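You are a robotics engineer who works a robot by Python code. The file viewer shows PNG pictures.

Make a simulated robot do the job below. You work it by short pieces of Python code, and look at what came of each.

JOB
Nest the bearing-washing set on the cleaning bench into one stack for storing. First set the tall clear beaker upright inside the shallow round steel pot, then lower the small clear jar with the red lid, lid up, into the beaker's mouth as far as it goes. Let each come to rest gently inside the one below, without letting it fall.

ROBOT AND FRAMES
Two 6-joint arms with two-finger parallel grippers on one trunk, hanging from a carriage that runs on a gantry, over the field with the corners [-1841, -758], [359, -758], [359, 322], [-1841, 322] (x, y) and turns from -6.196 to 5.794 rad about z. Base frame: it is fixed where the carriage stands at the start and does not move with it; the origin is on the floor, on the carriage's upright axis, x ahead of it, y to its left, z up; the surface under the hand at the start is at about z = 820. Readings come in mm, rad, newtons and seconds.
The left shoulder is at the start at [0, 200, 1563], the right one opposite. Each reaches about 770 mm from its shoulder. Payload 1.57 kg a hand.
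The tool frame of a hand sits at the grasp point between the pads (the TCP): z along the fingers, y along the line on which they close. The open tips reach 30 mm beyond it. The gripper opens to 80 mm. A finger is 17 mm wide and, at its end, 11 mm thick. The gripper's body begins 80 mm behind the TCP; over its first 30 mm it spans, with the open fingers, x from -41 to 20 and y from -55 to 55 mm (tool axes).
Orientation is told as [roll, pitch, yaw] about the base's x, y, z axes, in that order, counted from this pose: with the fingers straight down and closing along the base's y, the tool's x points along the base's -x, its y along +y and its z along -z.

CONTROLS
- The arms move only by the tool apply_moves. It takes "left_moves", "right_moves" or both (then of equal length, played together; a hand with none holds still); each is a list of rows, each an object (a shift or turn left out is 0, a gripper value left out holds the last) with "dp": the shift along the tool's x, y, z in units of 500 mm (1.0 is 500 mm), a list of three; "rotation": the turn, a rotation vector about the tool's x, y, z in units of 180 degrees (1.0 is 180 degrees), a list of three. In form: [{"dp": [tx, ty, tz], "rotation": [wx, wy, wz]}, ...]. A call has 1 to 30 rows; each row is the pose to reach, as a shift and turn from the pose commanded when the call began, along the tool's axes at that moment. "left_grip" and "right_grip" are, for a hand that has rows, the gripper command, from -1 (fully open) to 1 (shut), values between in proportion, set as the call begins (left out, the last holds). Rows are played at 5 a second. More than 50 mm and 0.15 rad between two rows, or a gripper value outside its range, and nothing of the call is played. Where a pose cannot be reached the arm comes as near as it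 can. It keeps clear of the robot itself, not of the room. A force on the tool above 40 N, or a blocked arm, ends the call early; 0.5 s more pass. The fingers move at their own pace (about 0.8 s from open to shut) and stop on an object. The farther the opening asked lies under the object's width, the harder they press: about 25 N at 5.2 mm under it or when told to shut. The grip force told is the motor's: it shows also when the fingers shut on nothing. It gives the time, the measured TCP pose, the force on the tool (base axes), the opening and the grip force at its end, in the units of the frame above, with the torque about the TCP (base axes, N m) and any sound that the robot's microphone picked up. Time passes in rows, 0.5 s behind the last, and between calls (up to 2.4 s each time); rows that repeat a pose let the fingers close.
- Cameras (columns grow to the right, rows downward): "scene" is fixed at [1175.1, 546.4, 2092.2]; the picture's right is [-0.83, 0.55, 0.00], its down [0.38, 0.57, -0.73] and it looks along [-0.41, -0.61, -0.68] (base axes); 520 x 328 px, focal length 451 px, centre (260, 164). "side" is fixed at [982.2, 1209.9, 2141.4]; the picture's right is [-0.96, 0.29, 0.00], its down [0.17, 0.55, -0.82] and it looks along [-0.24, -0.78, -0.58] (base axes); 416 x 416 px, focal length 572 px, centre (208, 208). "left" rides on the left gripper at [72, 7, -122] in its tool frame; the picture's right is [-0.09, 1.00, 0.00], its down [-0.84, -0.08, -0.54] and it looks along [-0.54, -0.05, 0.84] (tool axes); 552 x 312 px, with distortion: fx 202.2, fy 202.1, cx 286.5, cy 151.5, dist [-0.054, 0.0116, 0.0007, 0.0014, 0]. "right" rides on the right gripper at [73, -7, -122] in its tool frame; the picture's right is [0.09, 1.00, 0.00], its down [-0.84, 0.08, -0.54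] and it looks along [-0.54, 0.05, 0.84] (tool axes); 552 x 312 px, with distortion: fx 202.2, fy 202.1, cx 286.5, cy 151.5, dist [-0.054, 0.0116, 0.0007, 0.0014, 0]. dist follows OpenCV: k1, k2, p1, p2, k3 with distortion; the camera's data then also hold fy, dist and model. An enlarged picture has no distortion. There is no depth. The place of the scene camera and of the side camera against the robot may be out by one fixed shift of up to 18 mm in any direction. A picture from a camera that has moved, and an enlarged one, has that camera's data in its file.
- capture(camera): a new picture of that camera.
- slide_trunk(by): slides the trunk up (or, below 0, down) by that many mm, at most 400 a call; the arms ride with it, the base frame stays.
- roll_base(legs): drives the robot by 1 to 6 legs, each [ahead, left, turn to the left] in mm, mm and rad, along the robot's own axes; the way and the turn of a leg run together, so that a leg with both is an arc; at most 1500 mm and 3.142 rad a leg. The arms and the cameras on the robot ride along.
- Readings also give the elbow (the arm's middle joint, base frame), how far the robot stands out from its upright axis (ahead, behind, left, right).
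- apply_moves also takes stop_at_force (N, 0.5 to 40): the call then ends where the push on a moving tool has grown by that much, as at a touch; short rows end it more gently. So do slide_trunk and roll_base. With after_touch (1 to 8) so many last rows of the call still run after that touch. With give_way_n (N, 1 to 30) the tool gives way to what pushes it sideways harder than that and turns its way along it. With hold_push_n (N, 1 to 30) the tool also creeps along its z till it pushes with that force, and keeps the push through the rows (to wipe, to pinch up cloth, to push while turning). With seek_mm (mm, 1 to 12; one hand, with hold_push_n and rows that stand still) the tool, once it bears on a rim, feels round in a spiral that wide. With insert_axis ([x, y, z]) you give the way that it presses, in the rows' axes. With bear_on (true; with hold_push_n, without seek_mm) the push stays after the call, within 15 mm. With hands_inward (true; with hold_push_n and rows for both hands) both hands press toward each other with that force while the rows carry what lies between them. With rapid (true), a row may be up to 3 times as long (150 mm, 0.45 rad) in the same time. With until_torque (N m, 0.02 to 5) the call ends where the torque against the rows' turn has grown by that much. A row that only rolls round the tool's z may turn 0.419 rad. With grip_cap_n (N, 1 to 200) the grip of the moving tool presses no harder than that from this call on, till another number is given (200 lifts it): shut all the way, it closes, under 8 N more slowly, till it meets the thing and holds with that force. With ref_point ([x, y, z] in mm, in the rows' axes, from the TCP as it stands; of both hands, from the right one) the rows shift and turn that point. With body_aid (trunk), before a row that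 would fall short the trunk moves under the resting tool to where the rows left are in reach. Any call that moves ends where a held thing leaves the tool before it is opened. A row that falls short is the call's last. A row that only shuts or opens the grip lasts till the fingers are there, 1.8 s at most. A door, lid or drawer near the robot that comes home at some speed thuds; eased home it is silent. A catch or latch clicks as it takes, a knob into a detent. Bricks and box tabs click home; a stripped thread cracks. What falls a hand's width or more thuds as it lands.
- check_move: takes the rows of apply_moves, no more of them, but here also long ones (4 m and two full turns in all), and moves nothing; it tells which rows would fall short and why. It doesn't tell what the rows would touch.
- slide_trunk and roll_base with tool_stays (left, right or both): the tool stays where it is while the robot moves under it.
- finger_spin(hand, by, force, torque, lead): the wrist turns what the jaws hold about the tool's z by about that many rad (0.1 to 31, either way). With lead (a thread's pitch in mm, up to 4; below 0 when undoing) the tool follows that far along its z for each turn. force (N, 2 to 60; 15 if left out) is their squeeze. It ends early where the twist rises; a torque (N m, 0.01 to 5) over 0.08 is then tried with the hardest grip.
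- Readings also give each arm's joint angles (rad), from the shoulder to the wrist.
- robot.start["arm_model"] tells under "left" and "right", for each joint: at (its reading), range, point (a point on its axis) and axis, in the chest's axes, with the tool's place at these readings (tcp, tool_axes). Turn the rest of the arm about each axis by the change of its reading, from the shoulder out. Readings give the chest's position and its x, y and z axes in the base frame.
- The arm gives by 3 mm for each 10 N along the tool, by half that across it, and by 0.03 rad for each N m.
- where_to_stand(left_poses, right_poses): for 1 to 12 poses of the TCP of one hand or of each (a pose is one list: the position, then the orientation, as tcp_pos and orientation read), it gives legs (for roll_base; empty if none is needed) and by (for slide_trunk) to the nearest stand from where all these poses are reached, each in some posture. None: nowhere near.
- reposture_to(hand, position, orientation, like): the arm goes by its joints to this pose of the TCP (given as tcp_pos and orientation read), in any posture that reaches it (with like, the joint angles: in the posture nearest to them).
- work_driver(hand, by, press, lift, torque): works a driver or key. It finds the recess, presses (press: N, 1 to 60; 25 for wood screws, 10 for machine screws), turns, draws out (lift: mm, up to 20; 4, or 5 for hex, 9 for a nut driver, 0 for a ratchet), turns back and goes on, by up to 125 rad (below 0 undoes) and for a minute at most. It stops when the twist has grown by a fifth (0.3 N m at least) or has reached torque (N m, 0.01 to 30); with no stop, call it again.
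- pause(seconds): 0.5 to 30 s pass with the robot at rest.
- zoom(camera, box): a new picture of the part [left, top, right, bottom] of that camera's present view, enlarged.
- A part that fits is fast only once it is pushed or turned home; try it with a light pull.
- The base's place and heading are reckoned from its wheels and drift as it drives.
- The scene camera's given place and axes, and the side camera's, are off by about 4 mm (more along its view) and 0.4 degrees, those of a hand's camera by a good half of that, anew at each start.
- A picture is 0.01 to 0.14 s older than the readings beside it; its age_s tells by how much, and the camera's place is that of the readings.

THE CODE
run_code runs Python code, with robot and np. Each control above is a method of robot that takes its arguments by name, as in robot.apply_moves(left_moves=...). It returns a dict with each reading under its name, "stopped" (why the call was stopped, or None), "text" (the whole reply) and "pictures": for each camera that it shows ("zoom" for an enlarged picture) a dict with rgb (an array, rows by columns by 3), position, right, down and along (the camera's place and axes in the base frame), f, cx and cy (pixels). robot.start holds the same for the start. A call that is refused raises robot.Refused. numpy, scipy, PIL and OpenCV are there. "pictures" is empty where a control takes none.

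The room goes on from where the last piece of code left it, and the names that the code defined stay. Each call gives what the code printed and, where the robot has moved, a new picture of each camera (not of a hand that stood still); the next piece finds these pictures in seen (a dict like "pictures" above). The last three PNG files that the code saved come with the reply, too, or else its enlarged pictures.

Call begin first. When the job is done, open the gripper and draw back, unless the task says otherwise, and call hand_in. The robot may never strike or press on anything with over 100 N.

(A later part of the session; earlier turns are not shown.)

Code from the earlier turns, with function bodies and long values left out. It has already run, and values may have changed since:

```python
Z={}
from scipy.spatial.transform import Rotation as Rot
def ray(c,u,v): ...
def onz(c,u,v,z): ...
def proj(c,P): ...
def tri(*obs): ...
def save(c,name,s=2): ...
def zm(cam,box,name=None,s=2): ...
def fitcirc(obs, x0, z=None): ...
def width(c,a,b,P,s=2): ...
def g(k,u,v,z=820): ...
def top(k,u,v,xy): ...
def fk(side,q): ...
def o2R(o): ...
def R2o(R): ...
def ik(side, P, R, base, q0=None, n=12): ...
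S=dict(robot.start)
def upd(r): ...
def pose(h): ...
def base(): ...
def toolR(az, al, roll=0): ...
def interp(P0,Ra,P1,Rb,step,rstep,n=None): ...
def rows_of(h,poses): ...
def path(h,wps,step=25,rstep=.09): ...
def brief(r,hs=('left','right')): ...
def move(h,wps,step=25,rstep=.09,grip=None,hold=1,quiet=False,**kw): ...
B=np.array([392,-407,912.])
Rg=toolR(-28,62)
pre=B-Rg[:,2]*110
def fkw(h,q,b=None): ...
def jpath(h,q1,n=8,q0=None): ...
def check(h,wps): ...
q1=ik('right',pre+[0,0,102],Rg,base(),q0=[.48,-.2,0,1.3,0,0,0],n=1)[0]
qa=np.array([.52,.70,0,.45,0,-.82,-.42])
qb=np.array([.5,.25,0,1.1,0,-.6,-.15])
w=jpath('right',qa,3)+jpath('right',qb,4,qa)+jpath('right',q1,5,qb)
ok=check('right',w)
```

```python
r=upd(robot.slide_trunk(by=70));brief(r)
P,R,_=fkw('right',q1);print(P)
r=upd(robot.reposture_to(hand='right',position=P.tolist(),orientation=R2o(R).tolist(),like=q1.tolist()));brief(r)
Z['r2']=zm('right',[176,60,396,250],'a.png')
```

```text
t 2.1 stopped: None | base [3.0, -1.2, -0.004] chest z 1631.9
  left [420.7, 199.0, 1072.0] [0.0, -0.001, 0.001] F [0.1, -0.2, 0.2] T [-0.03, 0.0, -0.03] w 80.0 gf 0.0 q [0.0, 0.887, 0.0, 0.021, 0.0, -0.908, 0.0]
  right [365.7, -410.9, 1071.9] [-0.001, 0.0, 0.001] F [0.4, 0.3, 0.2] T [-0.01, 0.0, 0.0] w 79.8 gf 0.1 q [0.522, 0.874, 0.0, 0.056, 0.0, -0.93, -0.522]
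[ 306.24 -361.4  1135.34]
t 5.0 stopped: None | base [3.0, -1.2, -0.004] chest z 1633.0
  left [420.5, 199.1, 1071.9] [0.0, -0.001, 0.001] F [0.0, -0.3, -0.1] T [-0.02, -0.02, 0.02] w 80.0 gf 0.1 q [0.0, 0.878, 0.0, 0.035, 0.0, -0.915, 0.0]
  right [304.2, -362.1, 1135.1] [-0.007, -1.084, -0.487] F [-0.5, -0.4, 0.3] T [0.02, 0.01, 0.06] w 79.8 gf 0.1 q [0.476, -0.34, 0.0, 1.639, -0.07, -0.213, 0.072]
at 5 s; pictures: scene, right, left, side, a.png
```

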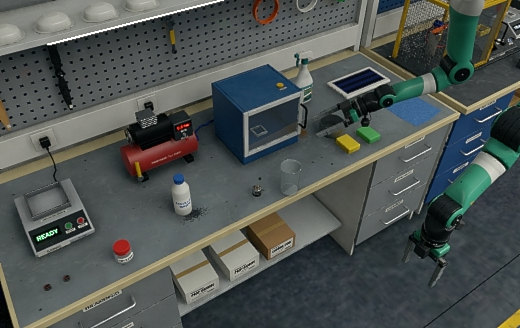

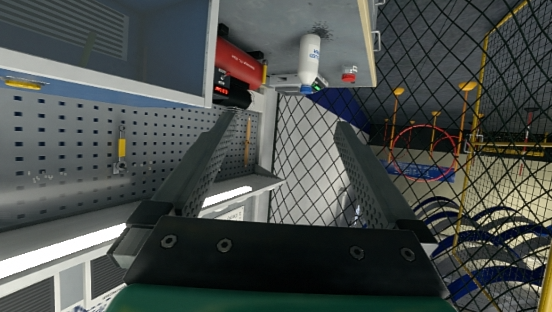

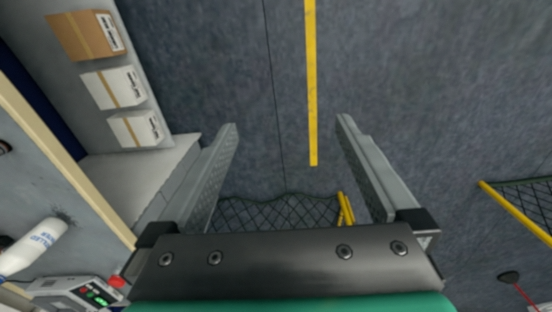

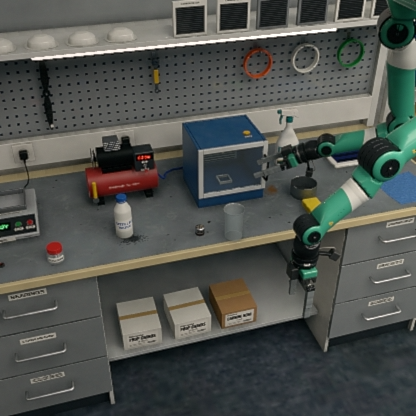

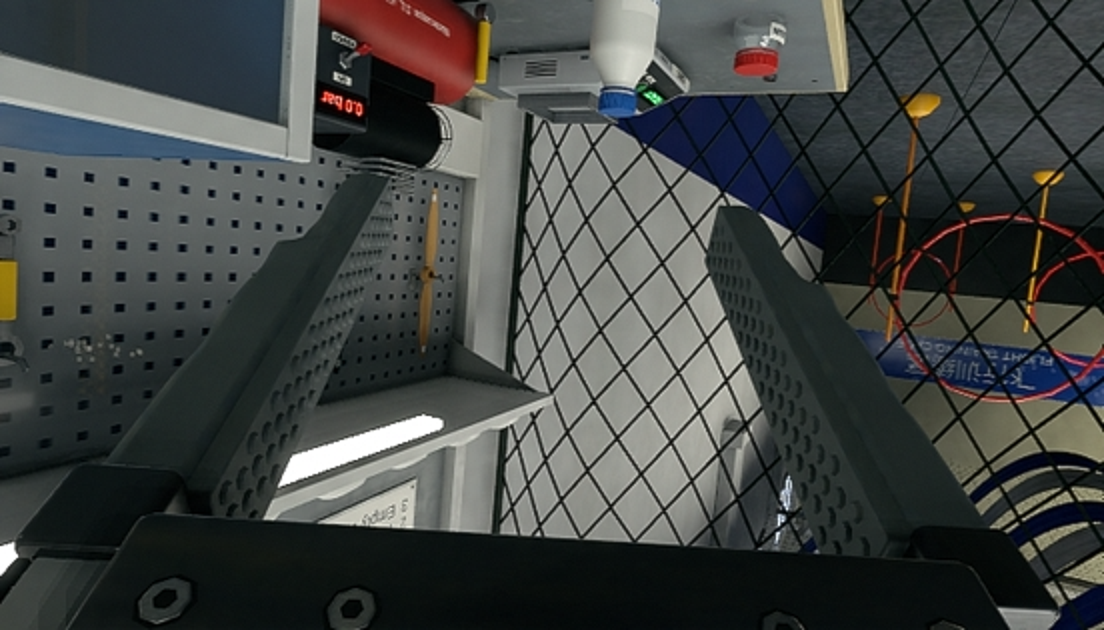

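```python
ql=np.array([0,0.0,0,1.6,0,-.5,0])
P,R,_=fkw('left',ql);print(P)
r=upd(robot.reposture_to(hand='left',position=P.tolist(),orientation=R2o(R).tolist(),like=ql.tolist()));brief(r,['left'])
r=upd(robot.slide_trunk(by=-173));brief(r)
Z['r2']=zm('right',[166,0,406,140],'a.png')
Z['s3']=zm('scene',[255,120,375,200],'b.png')
```

```text
[ 473.67  196.52 1201.48]
t 7.8 stopped: None | base [3.0, -1.2, -0.004] chest z 1633.8
  left [473.2, 196.4, 1201.5] [0.002, -1.095, -0.005] F [0.0, 0.7, -0.2] T [0.0, 0.02, 0.0] w 80.0 gf 0.0 q [-0.01, 0.014, 0.0, 1.588, -0.016, -0.506, 0.016]
t 10.5 stopped: None | base [3.0, -1.2, -0.004] chest z 1460.9
  left [473.0, 196.3, 1029.3] [0.002, -1.095, -0.005] F [0.3, 0.0, 0.1] T [-0.04, -0.01, 0.01] w 80.0 gf 0.0 q [-0.01, 0.012, 0.0, 1.59, -0.014, -0.506, 0.016]
  right [306.6, -361.4, 964.2] [-0.008, -1.084, -0.483] F [-0.3, 0.4, -0.4] T [0.02, -0.01, -0.01] w 79.8 gf 0.0 q [0.478, -0.34, 0.0, 1.637, -0.068, -0.213, 0.068]
at 11 s; pictures: scene, right, left, side, a.png, b.png
```

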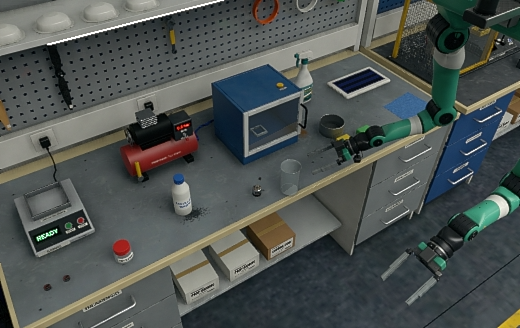

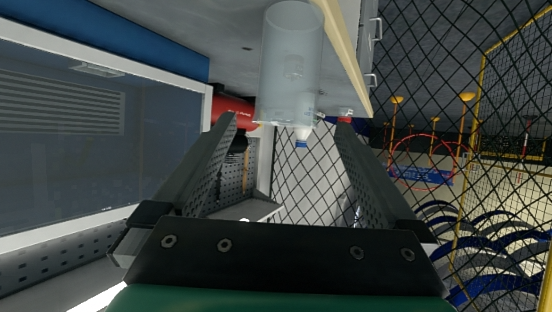

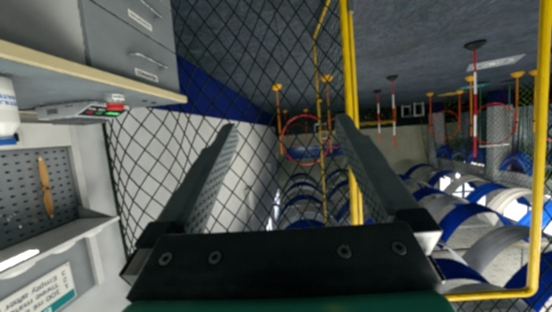

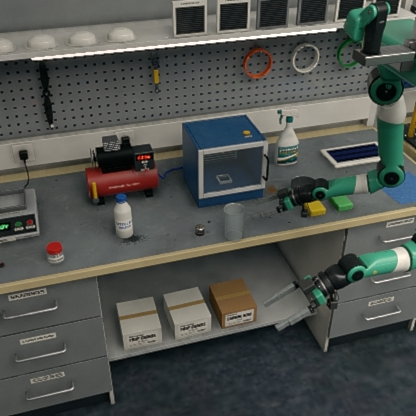

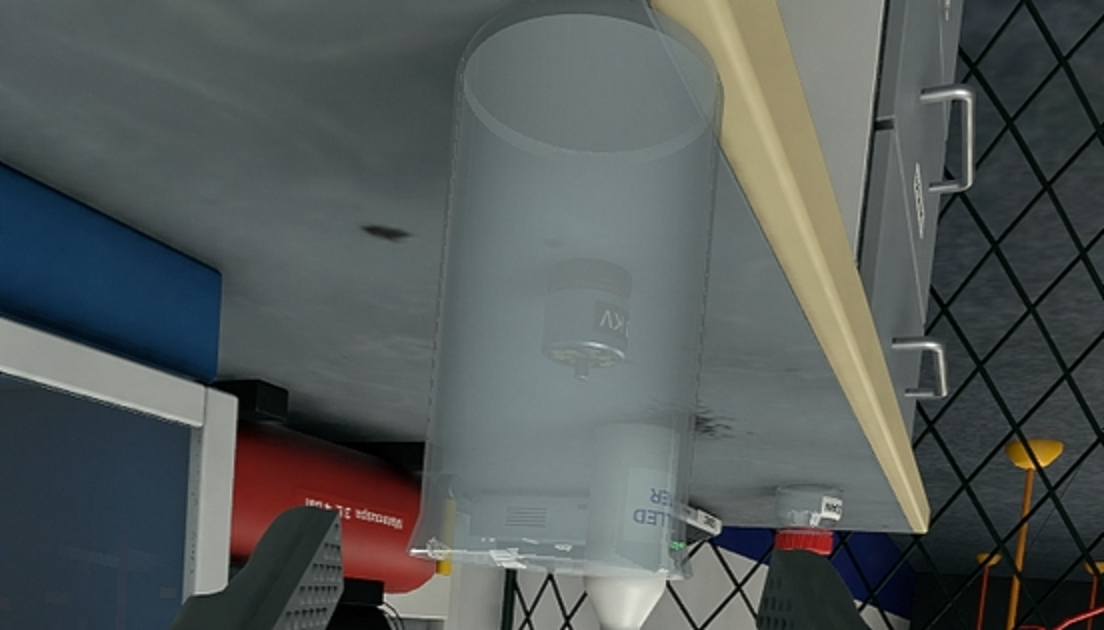

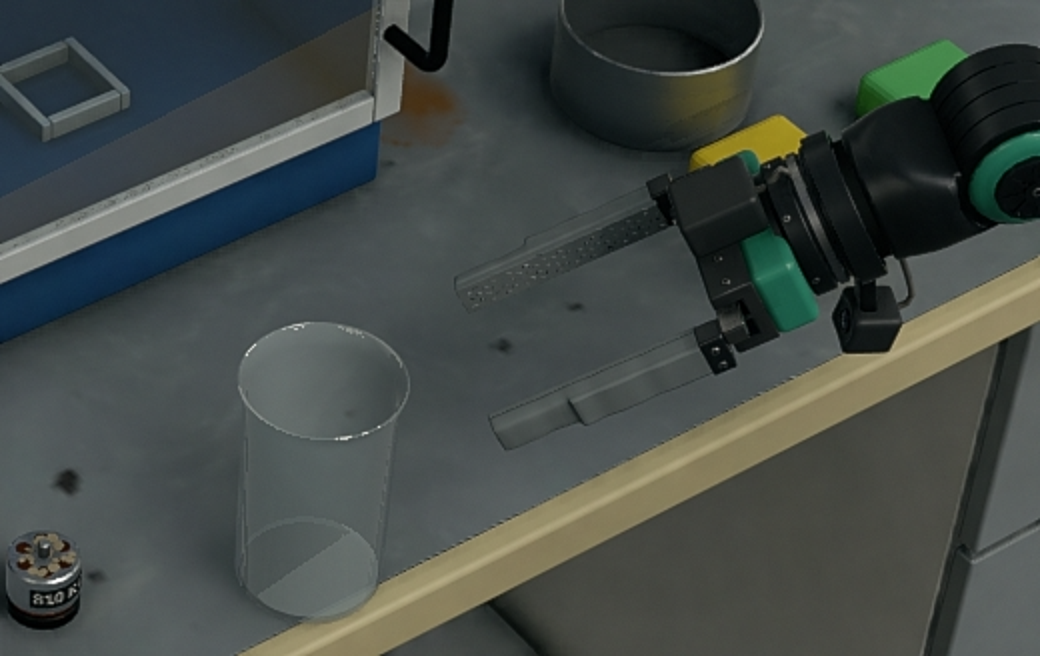

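```python
c=Z['r2']
def silh(c,a,b,s=2):
    # two silhouette points -> azimuth of the middle and half-angle (vertical cylinder)
    A=[np.arctan2(*ray(c,(u+.5)/s-.5,(v+.5)/s-.5)[1][[1,0]]) for u,v in (a,b)]
    return np.mean(A),abs(A[0]-A[1])/2
o=c['position'];print(o)
for a,b in [((410,552),(692,576)),((425,470),(694,490)),((440,280),(708,300)),((455,85),(722,105)),((464,75),(713,92))]:
    az,h=silh(c,a,b);d=np.linalg.norm([392-o[0],-407-o[1]])
    print(np.degrees(az).round(2),(o[:2]+d*np.array([np.cos(az),np.sin(az)])),2*d*np.sin(h))
print(top('r2',410,552,(375,-442)),top('r2',692,576,(409,-372)))
print('floor',fitcirc([(Z['r2'],[(464,75),(713,92),(590,14),(590,153),(500,33),(680,42),(500,125),(680,133)],2),(Z['r1'],[(432,180),(540,288),(648,178),(540,69),(472,263),(607,262)],2)],[392,-407,32,823]))
# finger tips as seen versus model
for k in ('r1',):
    P,R=np.array(robot.start['right_tcp_pos']),o2R(robot.start['right_orientation'])
    print(proj(Z[k],[P+R@[x,y,30] for x in (8.5,-8.5) for y in (-40,40)])*2)
```

```text
[ 179.2 -300.8  955.2]
-26.25 [ 392.51 -405.98] 76.43174250552622
-26.17 [ 392.66 -405.68] 72.35329695185493
-26.28 [ 392.45 -406.09] 70.81943294421069
-26.41 [ 392.21 -406.58] 69.30475618706807
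-26.47 [ 392.09 -406.82] 64.61622602094347
[ 376. -441.  944.] [ 409. -371.  944.]
floor (array([ 392.1, -406.6,   31.4,  821.4]), array([ 1.1,  0.8, -1.4, -1.4, -1.4, -0.3, -0.2, -1.2,  0. ,  1.1,  0.6,  1.5,  0.4,  0.3]))
[[279.98 258.11]
 [790.43 301.92]
 [284.17 356.05]
 [767.52 395.27]]
at 11 s; pictures: none, as the robot has not moved
```

```python
B=np.array([392.3,-406.3,908.])
w=[(B-Rg[:,2]*70,Rg),(B,Rg)]
if check('right',w):
    r=move('right',w[:1],step=15,hold=2)
    r=move('right',w[1:],step=10,hold=2,stop_at_force=3)
    Z['r3']=zm('right',[146,10,426,230],'a.png')
    Z['s3']=zm('scene',[255,135,355,200],'b.png')
```

```text
every row is in reach
t 11.6 stopped: None | base [3.0, -1.2, -0.004] chest z 1460.9
  right [335.5, -378.3, 939.5] [0.009, -1.08, -0.499] F [0.9, 0.7, 0.5] T [0.01, 0.0, -0.03] w 79.8 gf 0.1 q [0.482, -0.202, 0.0, 1.424, -0.054, -0.141, 0.061]
  > right joints allow a turn about the tool's z of: [3.142, -3.142]
t 15.0 stopped: None | base [3.0, -1.2, -0.004] chest z 1460.9
  right [394.7, -406.4, 906.9] [0.007, -1.082, -0.489] F [-0.1, 0.3, 0.6] T [-0.01, -0.03, 0.0] w 79.8 gf 0.1 q [0.482, 0.094, 0.0, 0.935, 0.002, 0.052, 0.002]
  > right joints allow a turn about the tool's z of: [3.491, -3.142]
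at 15 s; pictures: scene, right, side, a.png, b.png
```

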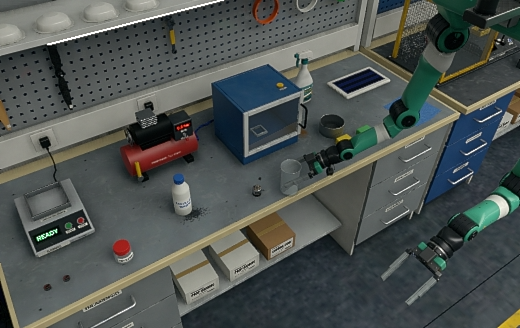

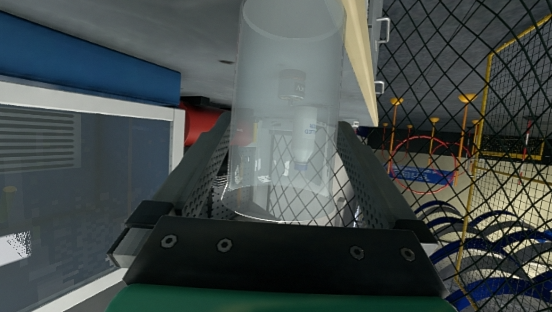

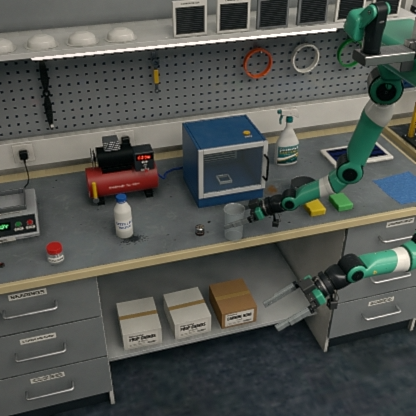

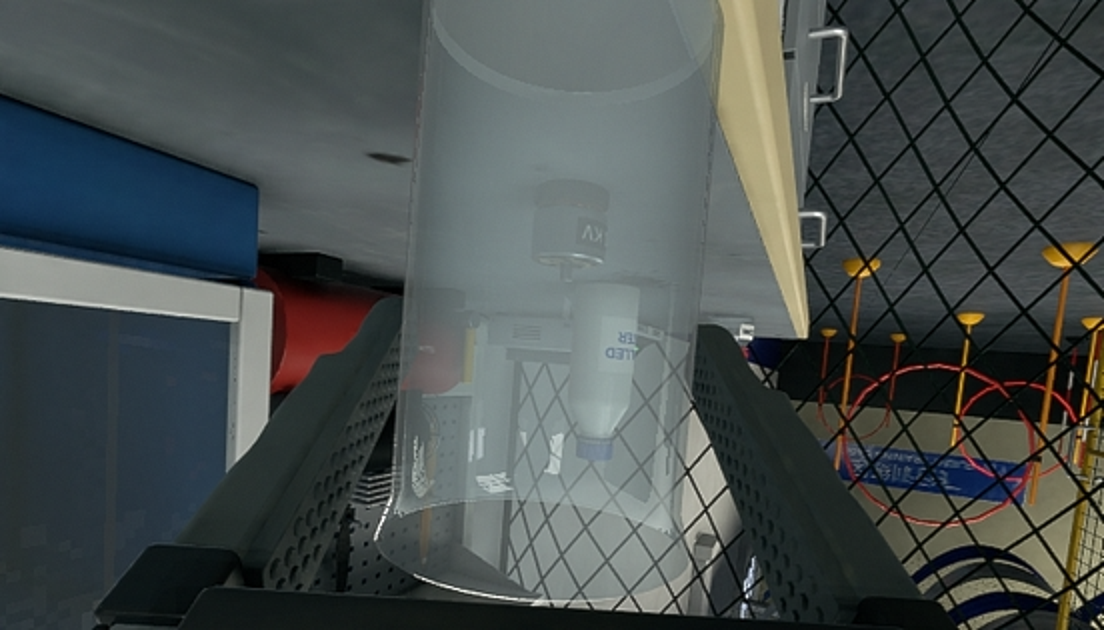

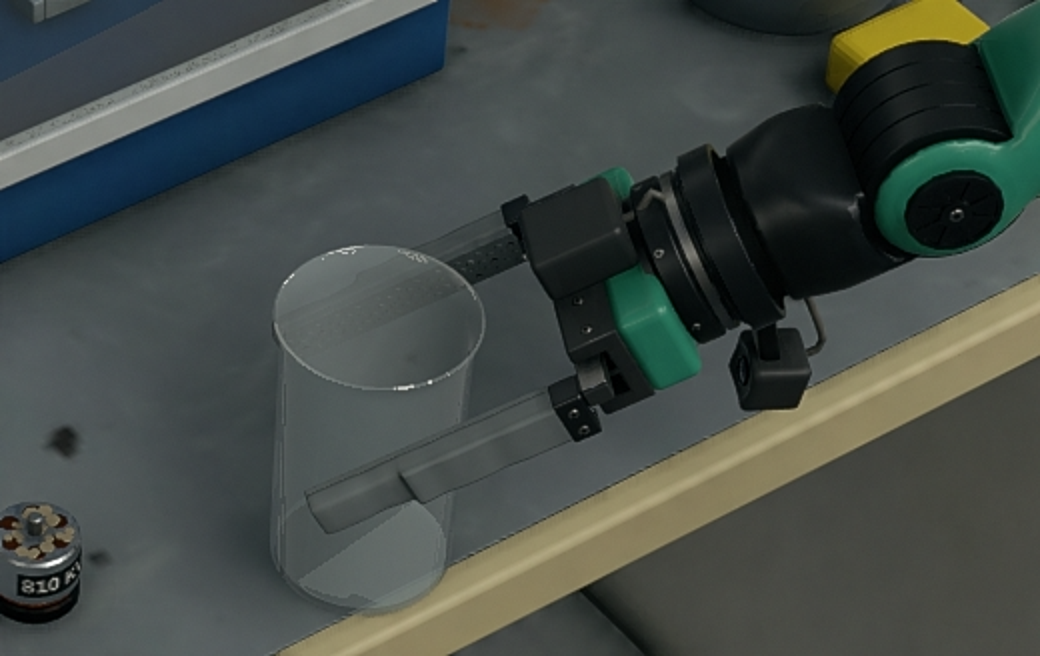

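```python
def still(h,n=5,grip=None,**kw):
    a={h+'_moves':[{'dp':[0,0,0],'rotation':[0,0,0]}]*n}
    if grip is not None:a[h+'_grip']=grip
    r=upd(robot.apply_moves(**a,**kw));brief(r,[h]);return r
r=still('right',4)
r=still('right',8,grip=1,grip_cap_n=15)
Pg,Rgm=pose('right')
if 60<S['right_width']<76:
    r=move('right',[(Pg+[0,0,25],None)],step=6,hold=4)
    Z['r4']=zm('right',[146,10,426,230],'a.png')
    Z['s4']=zm('scene',[255,135,355,200],'b.png')
```

```text
t 15.9 stopped: None | base [3.0, -1.2, -0.004] chest z 1460.9
  right [394.4, -406.3, 906.8] [0.007, -1.083, -0.491] F [-0.9, -0.2, -0.3] T [0.0, -0.02, -0.02] w 79.8 gf 0.0 q [0.482, 0.094, 0.0, 0.937, 0.002, 0.051, 0.002]
  > right joints allow a turn about the tool's z of: [3.316, -3.316]
t 18.3 stopped: None | base [3.0, -1.2, -0.004] chest z 1460.9
  right [394.5, -406.3, 906.8] [0.009, -1.083, -0.491] F [-0.2, 0.1, 0.9] T [0.01, 0.01, 0.03] w 70.5 gf 14.6 q [0.482, 0.094, 0.0, 0.937, 0.002, 0.051, 0.002]
  > right joints allow a turn about the tool's z of: [3.316, -3.316]
t 20.2 stopped: None | base [3.0, -1.2, -0.004] chest z 1460.9
  right [395.2, -406.5, 931.9] [0.007, -1.083, -0.491] F [-0.3, -1.2, -1.4] T [-0.04, 0.05, 0.03] w 70.5 gf 14.7 q [0.482, 0.033, 0.0, 1.143, 0.005, -0.094, -0.002]
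  > right joints allow a turn about the tool's z of: [3.142, -3.142]
at 20 s; pictures: scene, right, side, a.png, b.png
```

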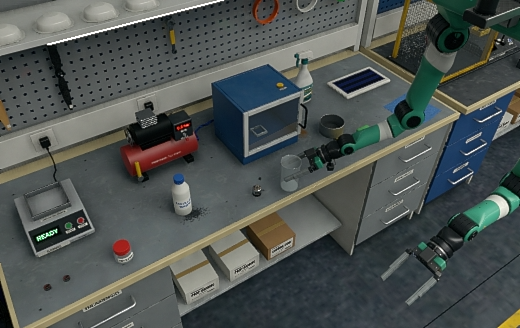

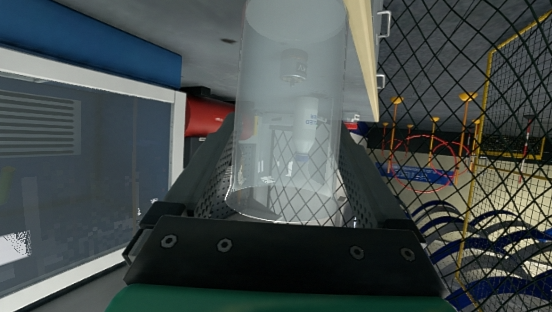

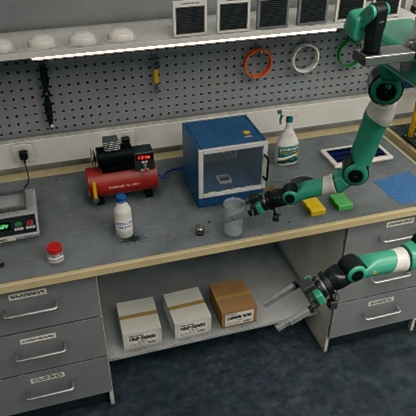

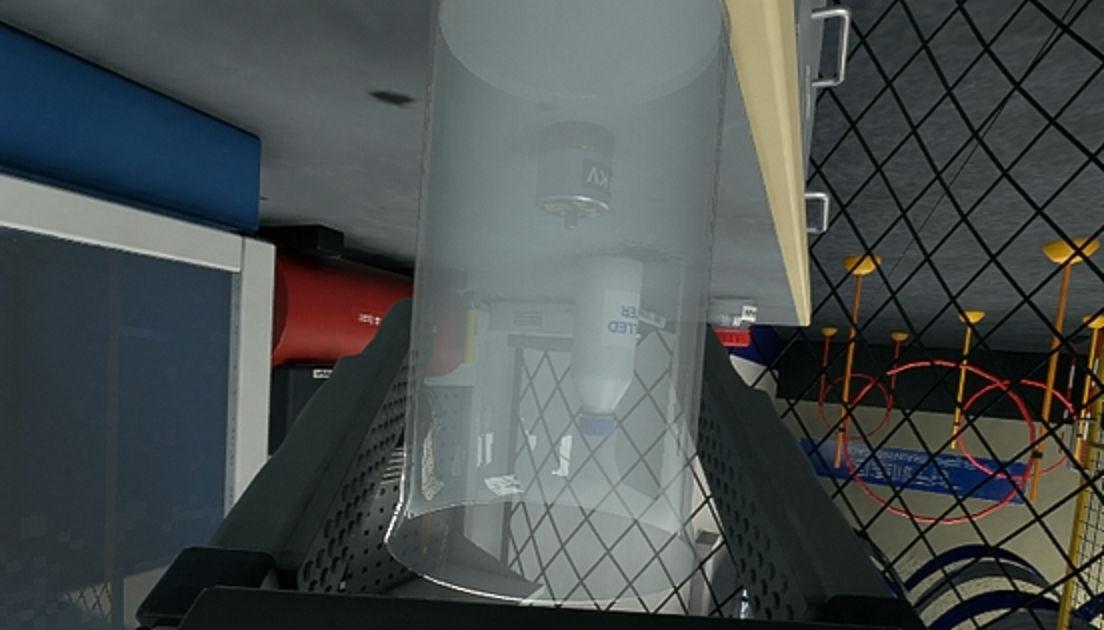

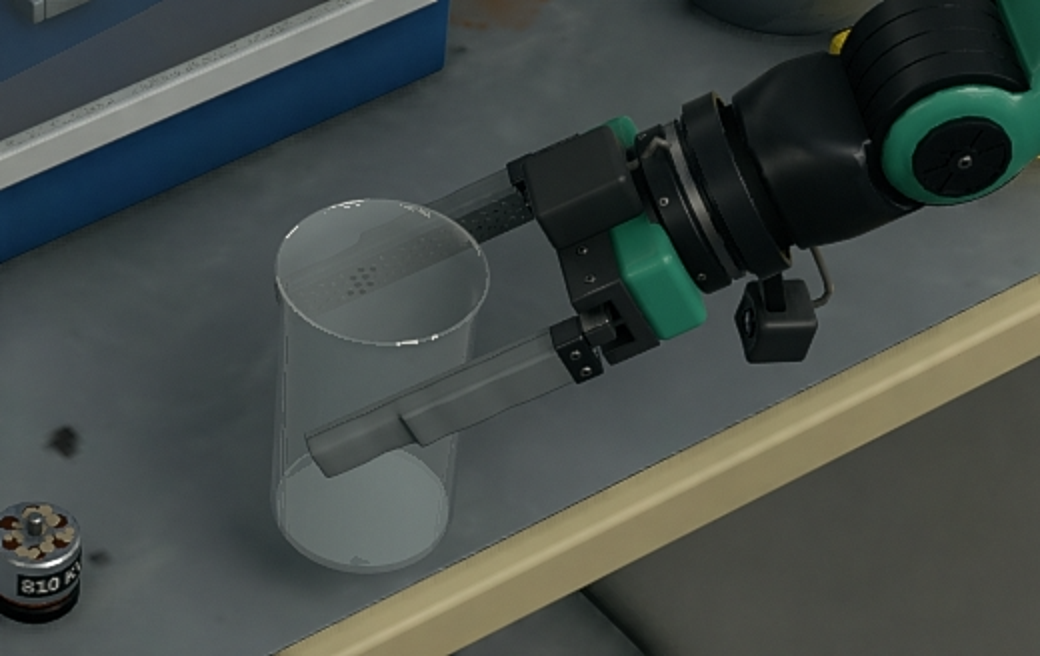

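```python
r=upd(robot.slide_trunk(by=75));brief(r,['right'])
r=upd(robot.roll_base(legs=[[-490,0,0],[0,-125,0]]));brief(r)
Z['r5']=zm('right',[146,0,426,160],'a.png')
Z['s5']=zm('scene',[290,85,390,150],'b.png')
Z['d5']=zm('side',[268,140,358,230],'c.png')
```

```text
t 21.8 stopped: None | base [3.0, -1.2, -0.004] chest z 1535.6
  right [395.0, -406.5, 1007.3] [0.007, -1.083, -0.491] F [0.5, -0.3, -0.8] T [0.01, 0.01, 0.0] w 70.5 gf 15.1 q [0.482, 0.03, 0.0, 1.147, 0.009, -0.094, -0.005]
t 25.8 stopped: None | base [-498.1, -125.3, 0.004] chest z 1534.5
  left [-23.5, 73.1, 1103.9] [0.002, -1.096, -0.002] F [0.0, 0.0, 0.2] T [0.0, 0.0, 0.01] w 80.0 gf 0.0 q [-0.01, 0.014, 0.0, 1.587, -0.014, -0.504, 0.016]
  right [-99.5, -530.4, 1006.5] [0.008, -1.082, -0.484] F [0.4, -0.4, -1.1] T [0.01, -0.01, -0.01] w 70.5 gf 15.2 q [0.482, 0.03, 0.0, 1.148, 0.009, -0.096, -0.005]
at 26 s; pictures: scene, right, left, side, a.png, b.png, c.png
```

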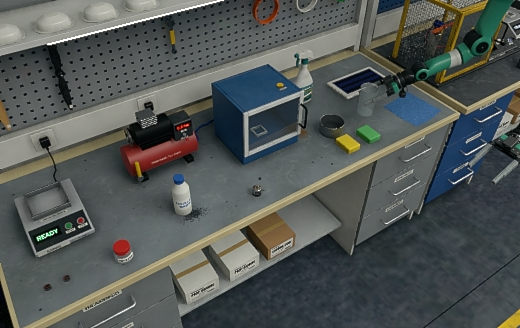

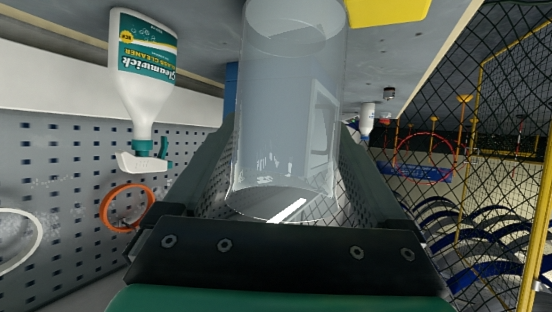

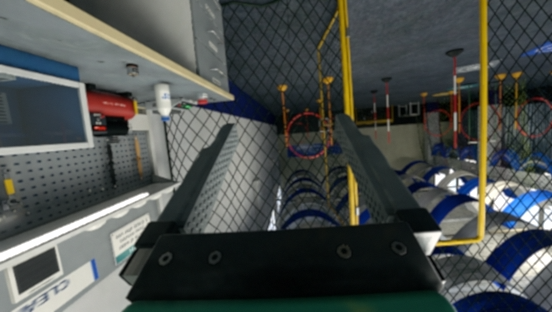

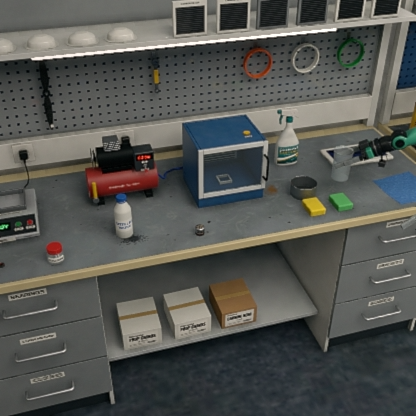

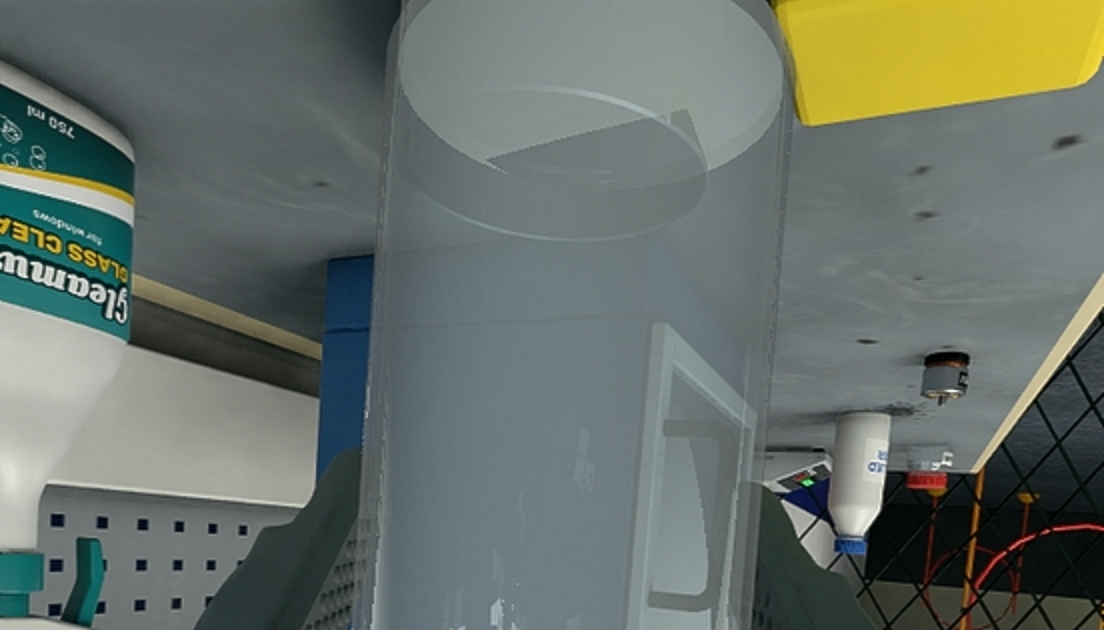

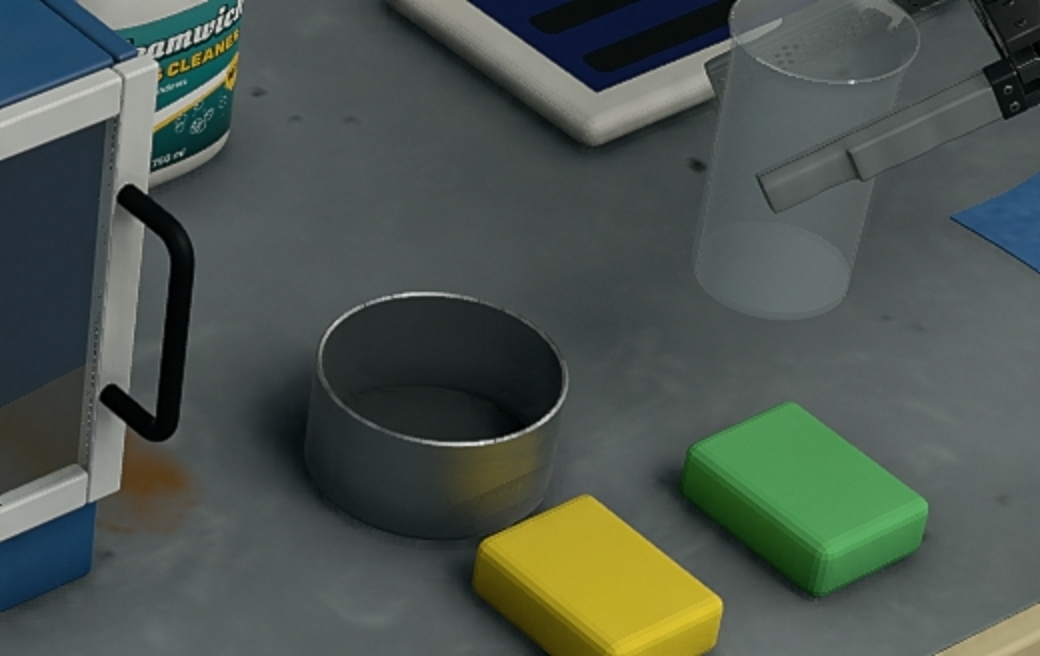

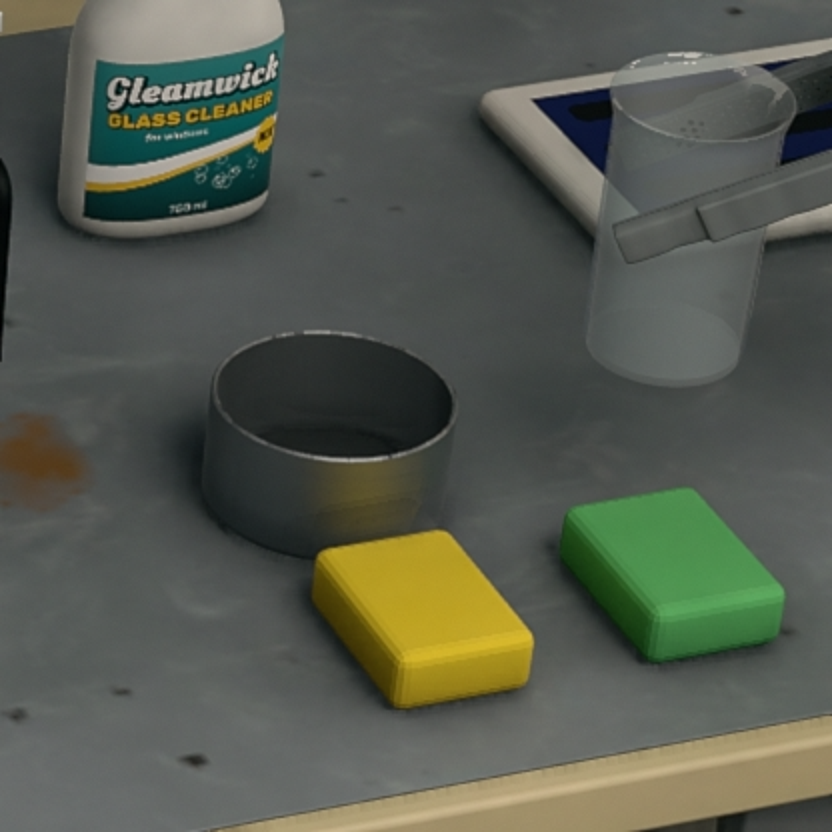

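```python
pr_r=[(707,172),(580,240),(540,88),(640,108),(690,140),(680,212),(480,224),(420,188),(470,95)]
pr_s=[(317,360),(568,380),(420,292),(460,445),(360,421),(530,428),(350,309),(520,313)]
pr_d=[(210,388),(457,405),(325,330),(350,461),(255,441),(425,445),(245,347),(420,357)]
for z in (868,872,876,880,884):
    print(z,fitcirc([(Z['r5'],pr_r,2)],[20,-590,54,0],z)[0],fitcirc([(Z['s5'],pr_s,2)],[20,-590,54,0],z)[0],fitcirc([(Z['d5'],pr_d,2)],[20,-590,54,0],z)[0])
print('pot bottom front', onz(Z['s5'],435/2,538/2,820), onz(Z['s5'],460/2,445/2,876))
P,R=pose('right');bb=P+[-2,1,-86.8];print('beaker bottom',bb)
print(fitcirc([(Z['s5'],[(695,268),(780,319),(850,285),(720,302),(825,310)],2)],[-100,-530,35,0],bb[2]+1))
print(fitcirc([(Z['d5'],[(586,340),(670,387),(740,355),(615,373),(715,378)],2)],[-100,-530,35,0],bb[2]+1))
print(fitcirc([(Z['d5'],[(610,90),(797,108),(690,52),(725,141),(650,126),(770,75)],2)],[-100,-530,35,0],bb[2]+124))
```

```text
868 [  30.5 -603.5   55.9] [  28.7 -597.8   54.9] [  24.8 -583.2   54.2]
872 [  22.6 -599.5   54.2] [  32.4 -594.1   54.7] [  27.8 -577.6   54.1]
876 [  14.7 -595.4   52.5] [  36.2 -590.3   54.6] [  30.8 -572.    53.9]
880 [   6.8 -591.3   50.8] [  39.9 -586.6   54.4] [  33.8 -566.3   53.7]
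884 [  -1.1 -587.3   49.1] [  43.7 -582.8   54.2] [  36.8 -560.7   53.6]
pot bottom front [  65.77 -550.27  820.  ] [  65.36 -543.67  876.  ]
beaker bottom [-101.5 -529.4  919.7]
(array([ -83.3, -520.4,   32.9]), array([-0.2,  0.2,  0.4,  0.3, -0.6]))
(array([ -89.1, -503.9,   32.8]), array([-0.2,  0.7,  0.5,  0.1, -1.1]))
(array([ -90.9, -505.3,   38. ]), array([ 0.6,  1. ,  0.3,  0.1, -0.8, -1.2]))
at 26 s; pictures: none, as the robot has not moved
```

```python
def drive(x,y,th=None,**kw):
    b=base();d=Rot.from_euler('z',-b[2]).apply([x-b[0],y-b[1],0])
    r=upd(robot.roll_base(legs=[[float(d[0]),float(d[1]),0.]],**kw));return r
b=base();r=drive(b[0]+119,b[1]-71);brief(r,['right'])
r=move('right',[([20,-602,1005],None)],step=8,hold=2)
r=upd(robot.slide_trunk(by=-35,stop_at_force=4));brief(r,['right'])
Z['r5']=zm('right',[146,0,426,160],'a.png')
Z['s5']=zm('scene',[290,85,390,150],'b.png')
Z['d5']=zm('side',[258,130,348,220],'c.png')
```

```text
t 27.3 stopped: None | base [-375.9, -192.7, 0.001] chest z 1535.9
  right [17.7, -599.9, 1007.1] [0.008, -1.082, -0.486] F [-1.0, 0.1, -0.5] T [0.0, 0.02, 0.01] w 70.5 gf 14.3 q [0.482, 0.028, 0.0, 1.148, 0.009, -0.096, -0.005]
t 28.1 stopped: None | base [-375.4, -192.9, 0.001] chest z 1535.9
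  right [21.1, -602.7, 1004.4] [0.008, -1.082, -0.486] F [0.2, -1.0, -1.9] T [-0.02, -0.01, -0.03] w 70.5 gf 15.5 q [0.482, 0.045, 0.0, 1.115, 0.012, -0.079, -0.009]
  > right joints allow a turn about the tool's z of: [3.142, -3.142]
t 31.1 stopped: None | base [-375.4, -193.0, 0.001] chest z 1501.9
  right [20.3, -602.4, 968.9] [0.008, -1.079, -0.486] F [0.2, -0.4, -0.6] T [-0.01, 0.0, 0.0] w 70.5 gf 14.5 q [0.482, 0.045, 0.0, 1.112, 0.012, -0.075, -0.009]
at 31 s; pictures: scene, right, left, side, a.png, b.png, c.png
```

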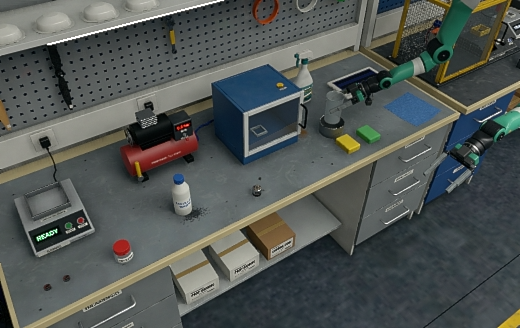

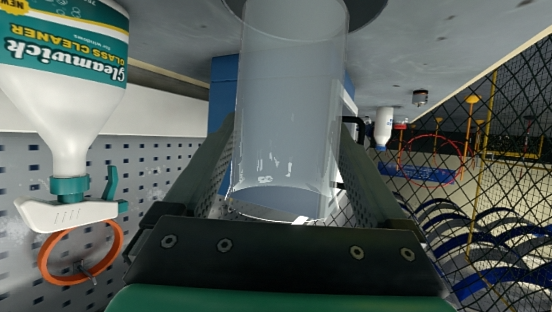

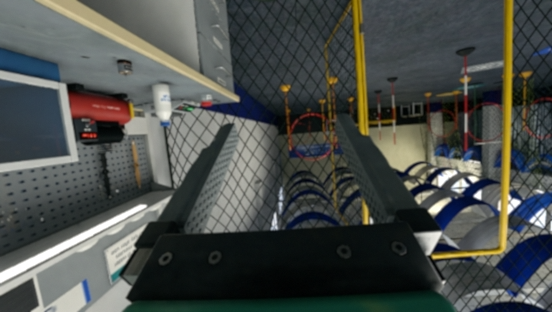

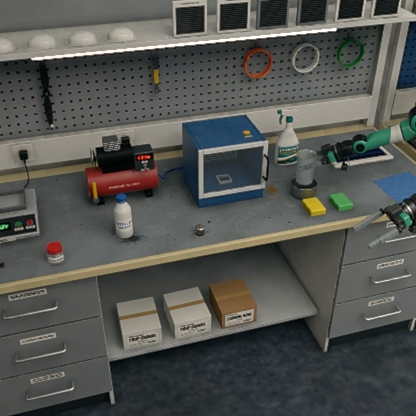

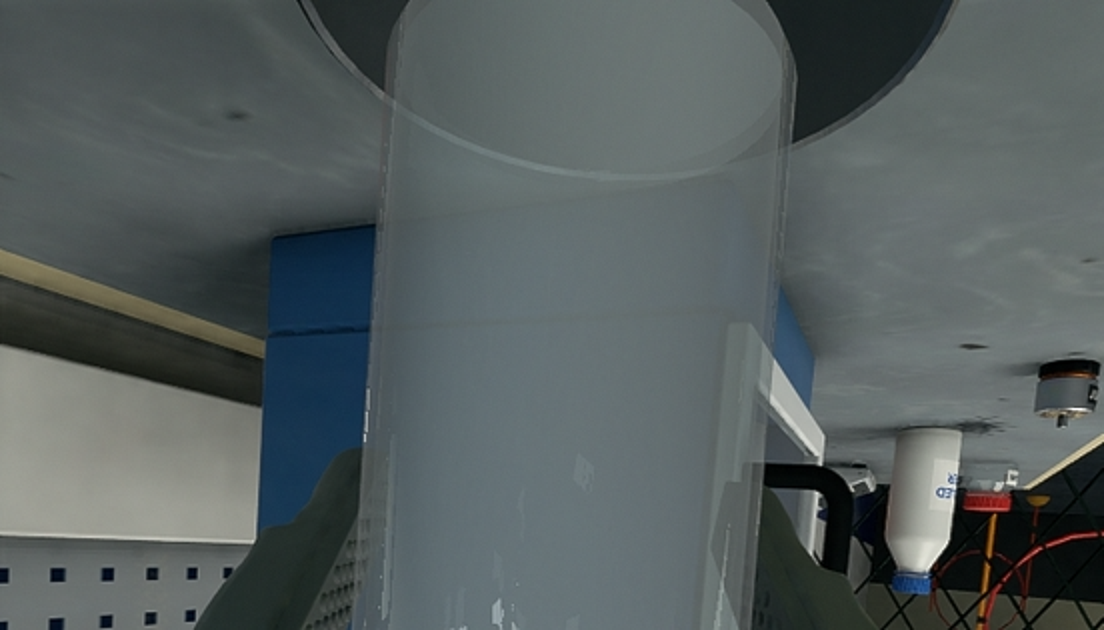

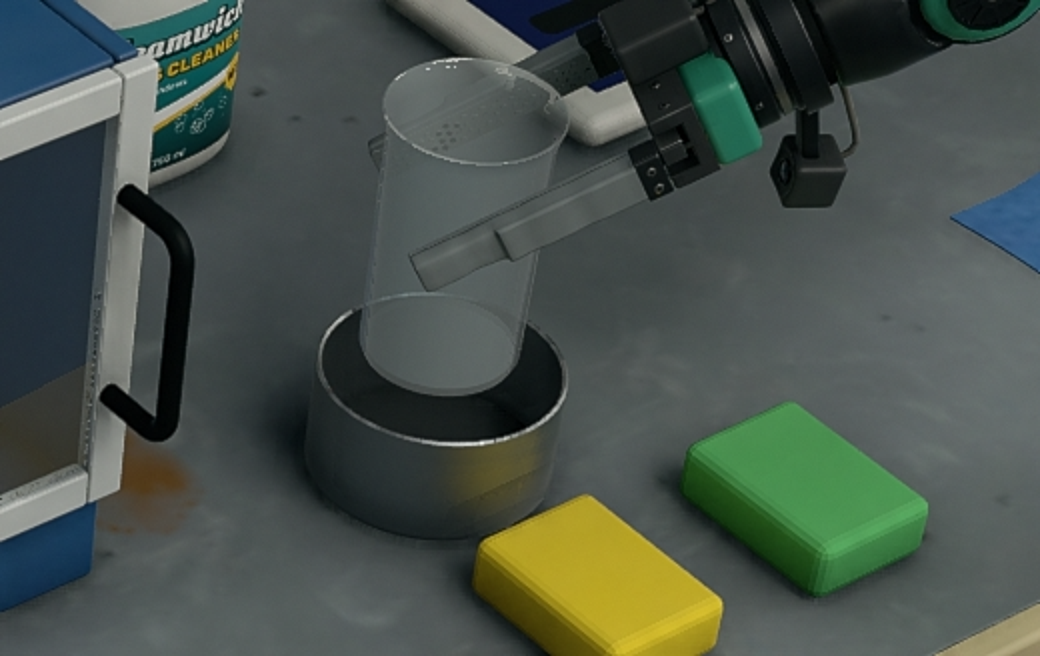

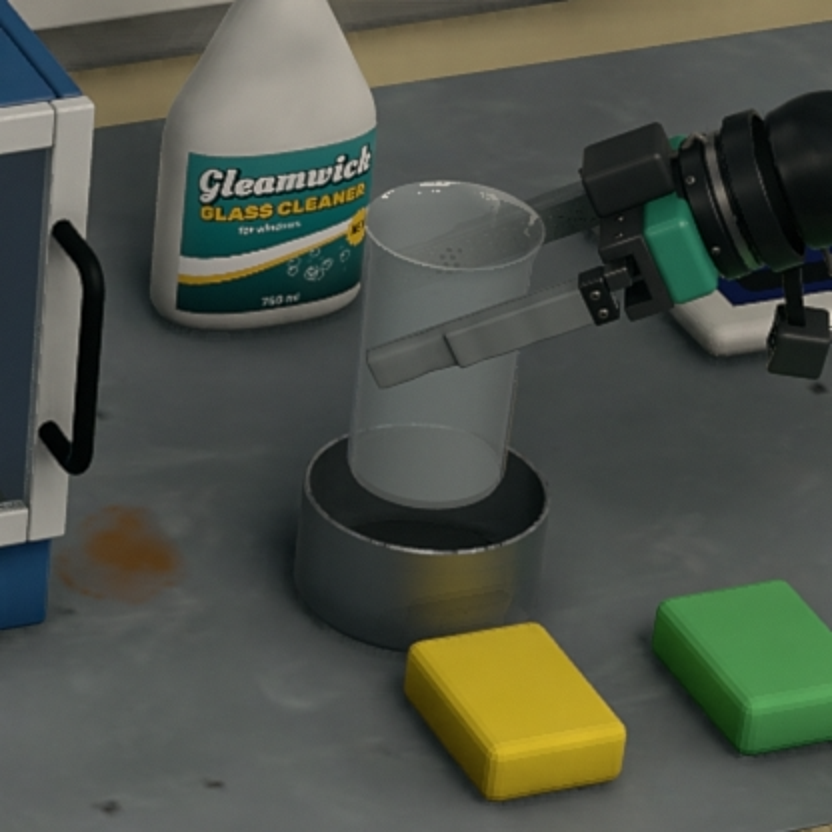

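```python
P,R=pose('right');bb=P+[-2,1,-86.8];print('beaker bottom',bb)
print('hand pot',fitcirc([(Z['r5'],[(303,3),(385,93),(500,155),(640,177),(800,143),(900,78),(950,8)],2)],[20,-590,53,0],872))
print('scene bk',fitcirc([(Z['s5'],[(359,338),(450,396),(518,360),(385,377),(495,386)],2)],[20,-600,35,0],bb[2]+1))
print('side bk',fitcirc([(Z['d5'],[(348,462),(432,507),(503,477),(375,493),(478,498)],2)],[20,-600,35,0],bb[2]+1))
```

```text
beaker bottom [  18.3 -601.4  882.1]
hand pot (array([  20.7, -598.2,   54.3]), array([ 0.6, -0.9, -0. ,  0.6, -0.3, -0.1,  0. ]))
scene bk (array([  34.3, -595.3,   34.6]), array([ 0.3,  0.4, -0.3, -0.7,  0.2]))
side bk (array([  28.5, -579. ,   34.3]), array([-0.1,  0.4,  0.4,  0.1, -0.7]))
at 31 s; pictures: none, as the robot has not moved
```

```python
r=upd(robot.slide_trunk(by=-35,stop_at_force=4));brief(r,['right'])
P,R=pose('right')
r=move('right',[([19,-600,918],None)],step=4,hold=2,stop_at_force=3)
P,R=pose('right')
r=move('right',[([P[0]-.5,P[1],904],None)],step=1,hold=2,stop_at_force=2)
r=upd(robot.pause(seconds=1));brief(r,['right'])
Z['s5']=zm('scene',[290,85,390,150],'b.png')
Z['d5']=zm('side',[258,130,348,220],'c.png')
```

```text
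t 33.9 stopped: None | base [-375.4, -193.0, 0.001] chest z 1467.5
  right [20.5, -601.3, 936.2] [0.008, -1.079, -0.486] F [-0.3, 0.0, -0.7] T [0.01, -0.01, 0.01] w 70.5 gf 15.0 q [0.483, 0.047, 0.0, 1.107, 0.019, -0.072, -0.016]
t 35.5 stopped: None | base [-375.4, -193.0, 0.001] chest z 1467.5
  right [20.3, -600.6, 916.8] [0.005, -1.083, -0.488] F [1.1, 0.6, -1.2] T [0.04, 0.01, 0.0] w 70.5 gf 15.0 q [0.482, 0.093, 0.0, 0.951, 0.012, 0.038, -0.009]
  > right joints allow a turn about the tool's z of: [4.189, -4.363]
t 37.6 stopped: stopped in row 8 (right hand): the force on the tool changed by as much as was asked; the commanded pose now lies on the row's line, as far along as the tool got | base [-375.4, -192.9, 0.001] chest z 1466.4
  right [19.0, -599.9, 910.6] [0.009, -1.082, -0.49] F [0.1, -0.5, 0.6] T [0.01, 0.0, 0.02] w 70.5 gf 14.7 q [0.482, 0.099, 0.0, 0.923, -0.007, 0.059, 0.012]
  > right joints allow a turn about the tool's z of: [3.316, -3.316]
  > stopped in row 8 (right hand): the force on the tool changed by as much as was asked; the commanded pose now lies on the row's line, as far along as the tool got
t 38.6 stopped: None | base [-375.4, -193.0, 0.001] chest z 1466.4
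  right [18.9, -599.9, 910.6] [0.009, -1.082, -0.49] F [0.5, 0.0, 1.1] T [0.05, -0.06, 0.0] w 70.5 gf 14.6 q [0.482, 0.099, 0.0, 0.923, -0.007, 0.059, 0.012]
at 39 s; pictures: scene, right, left, side, b.png, c.png
```

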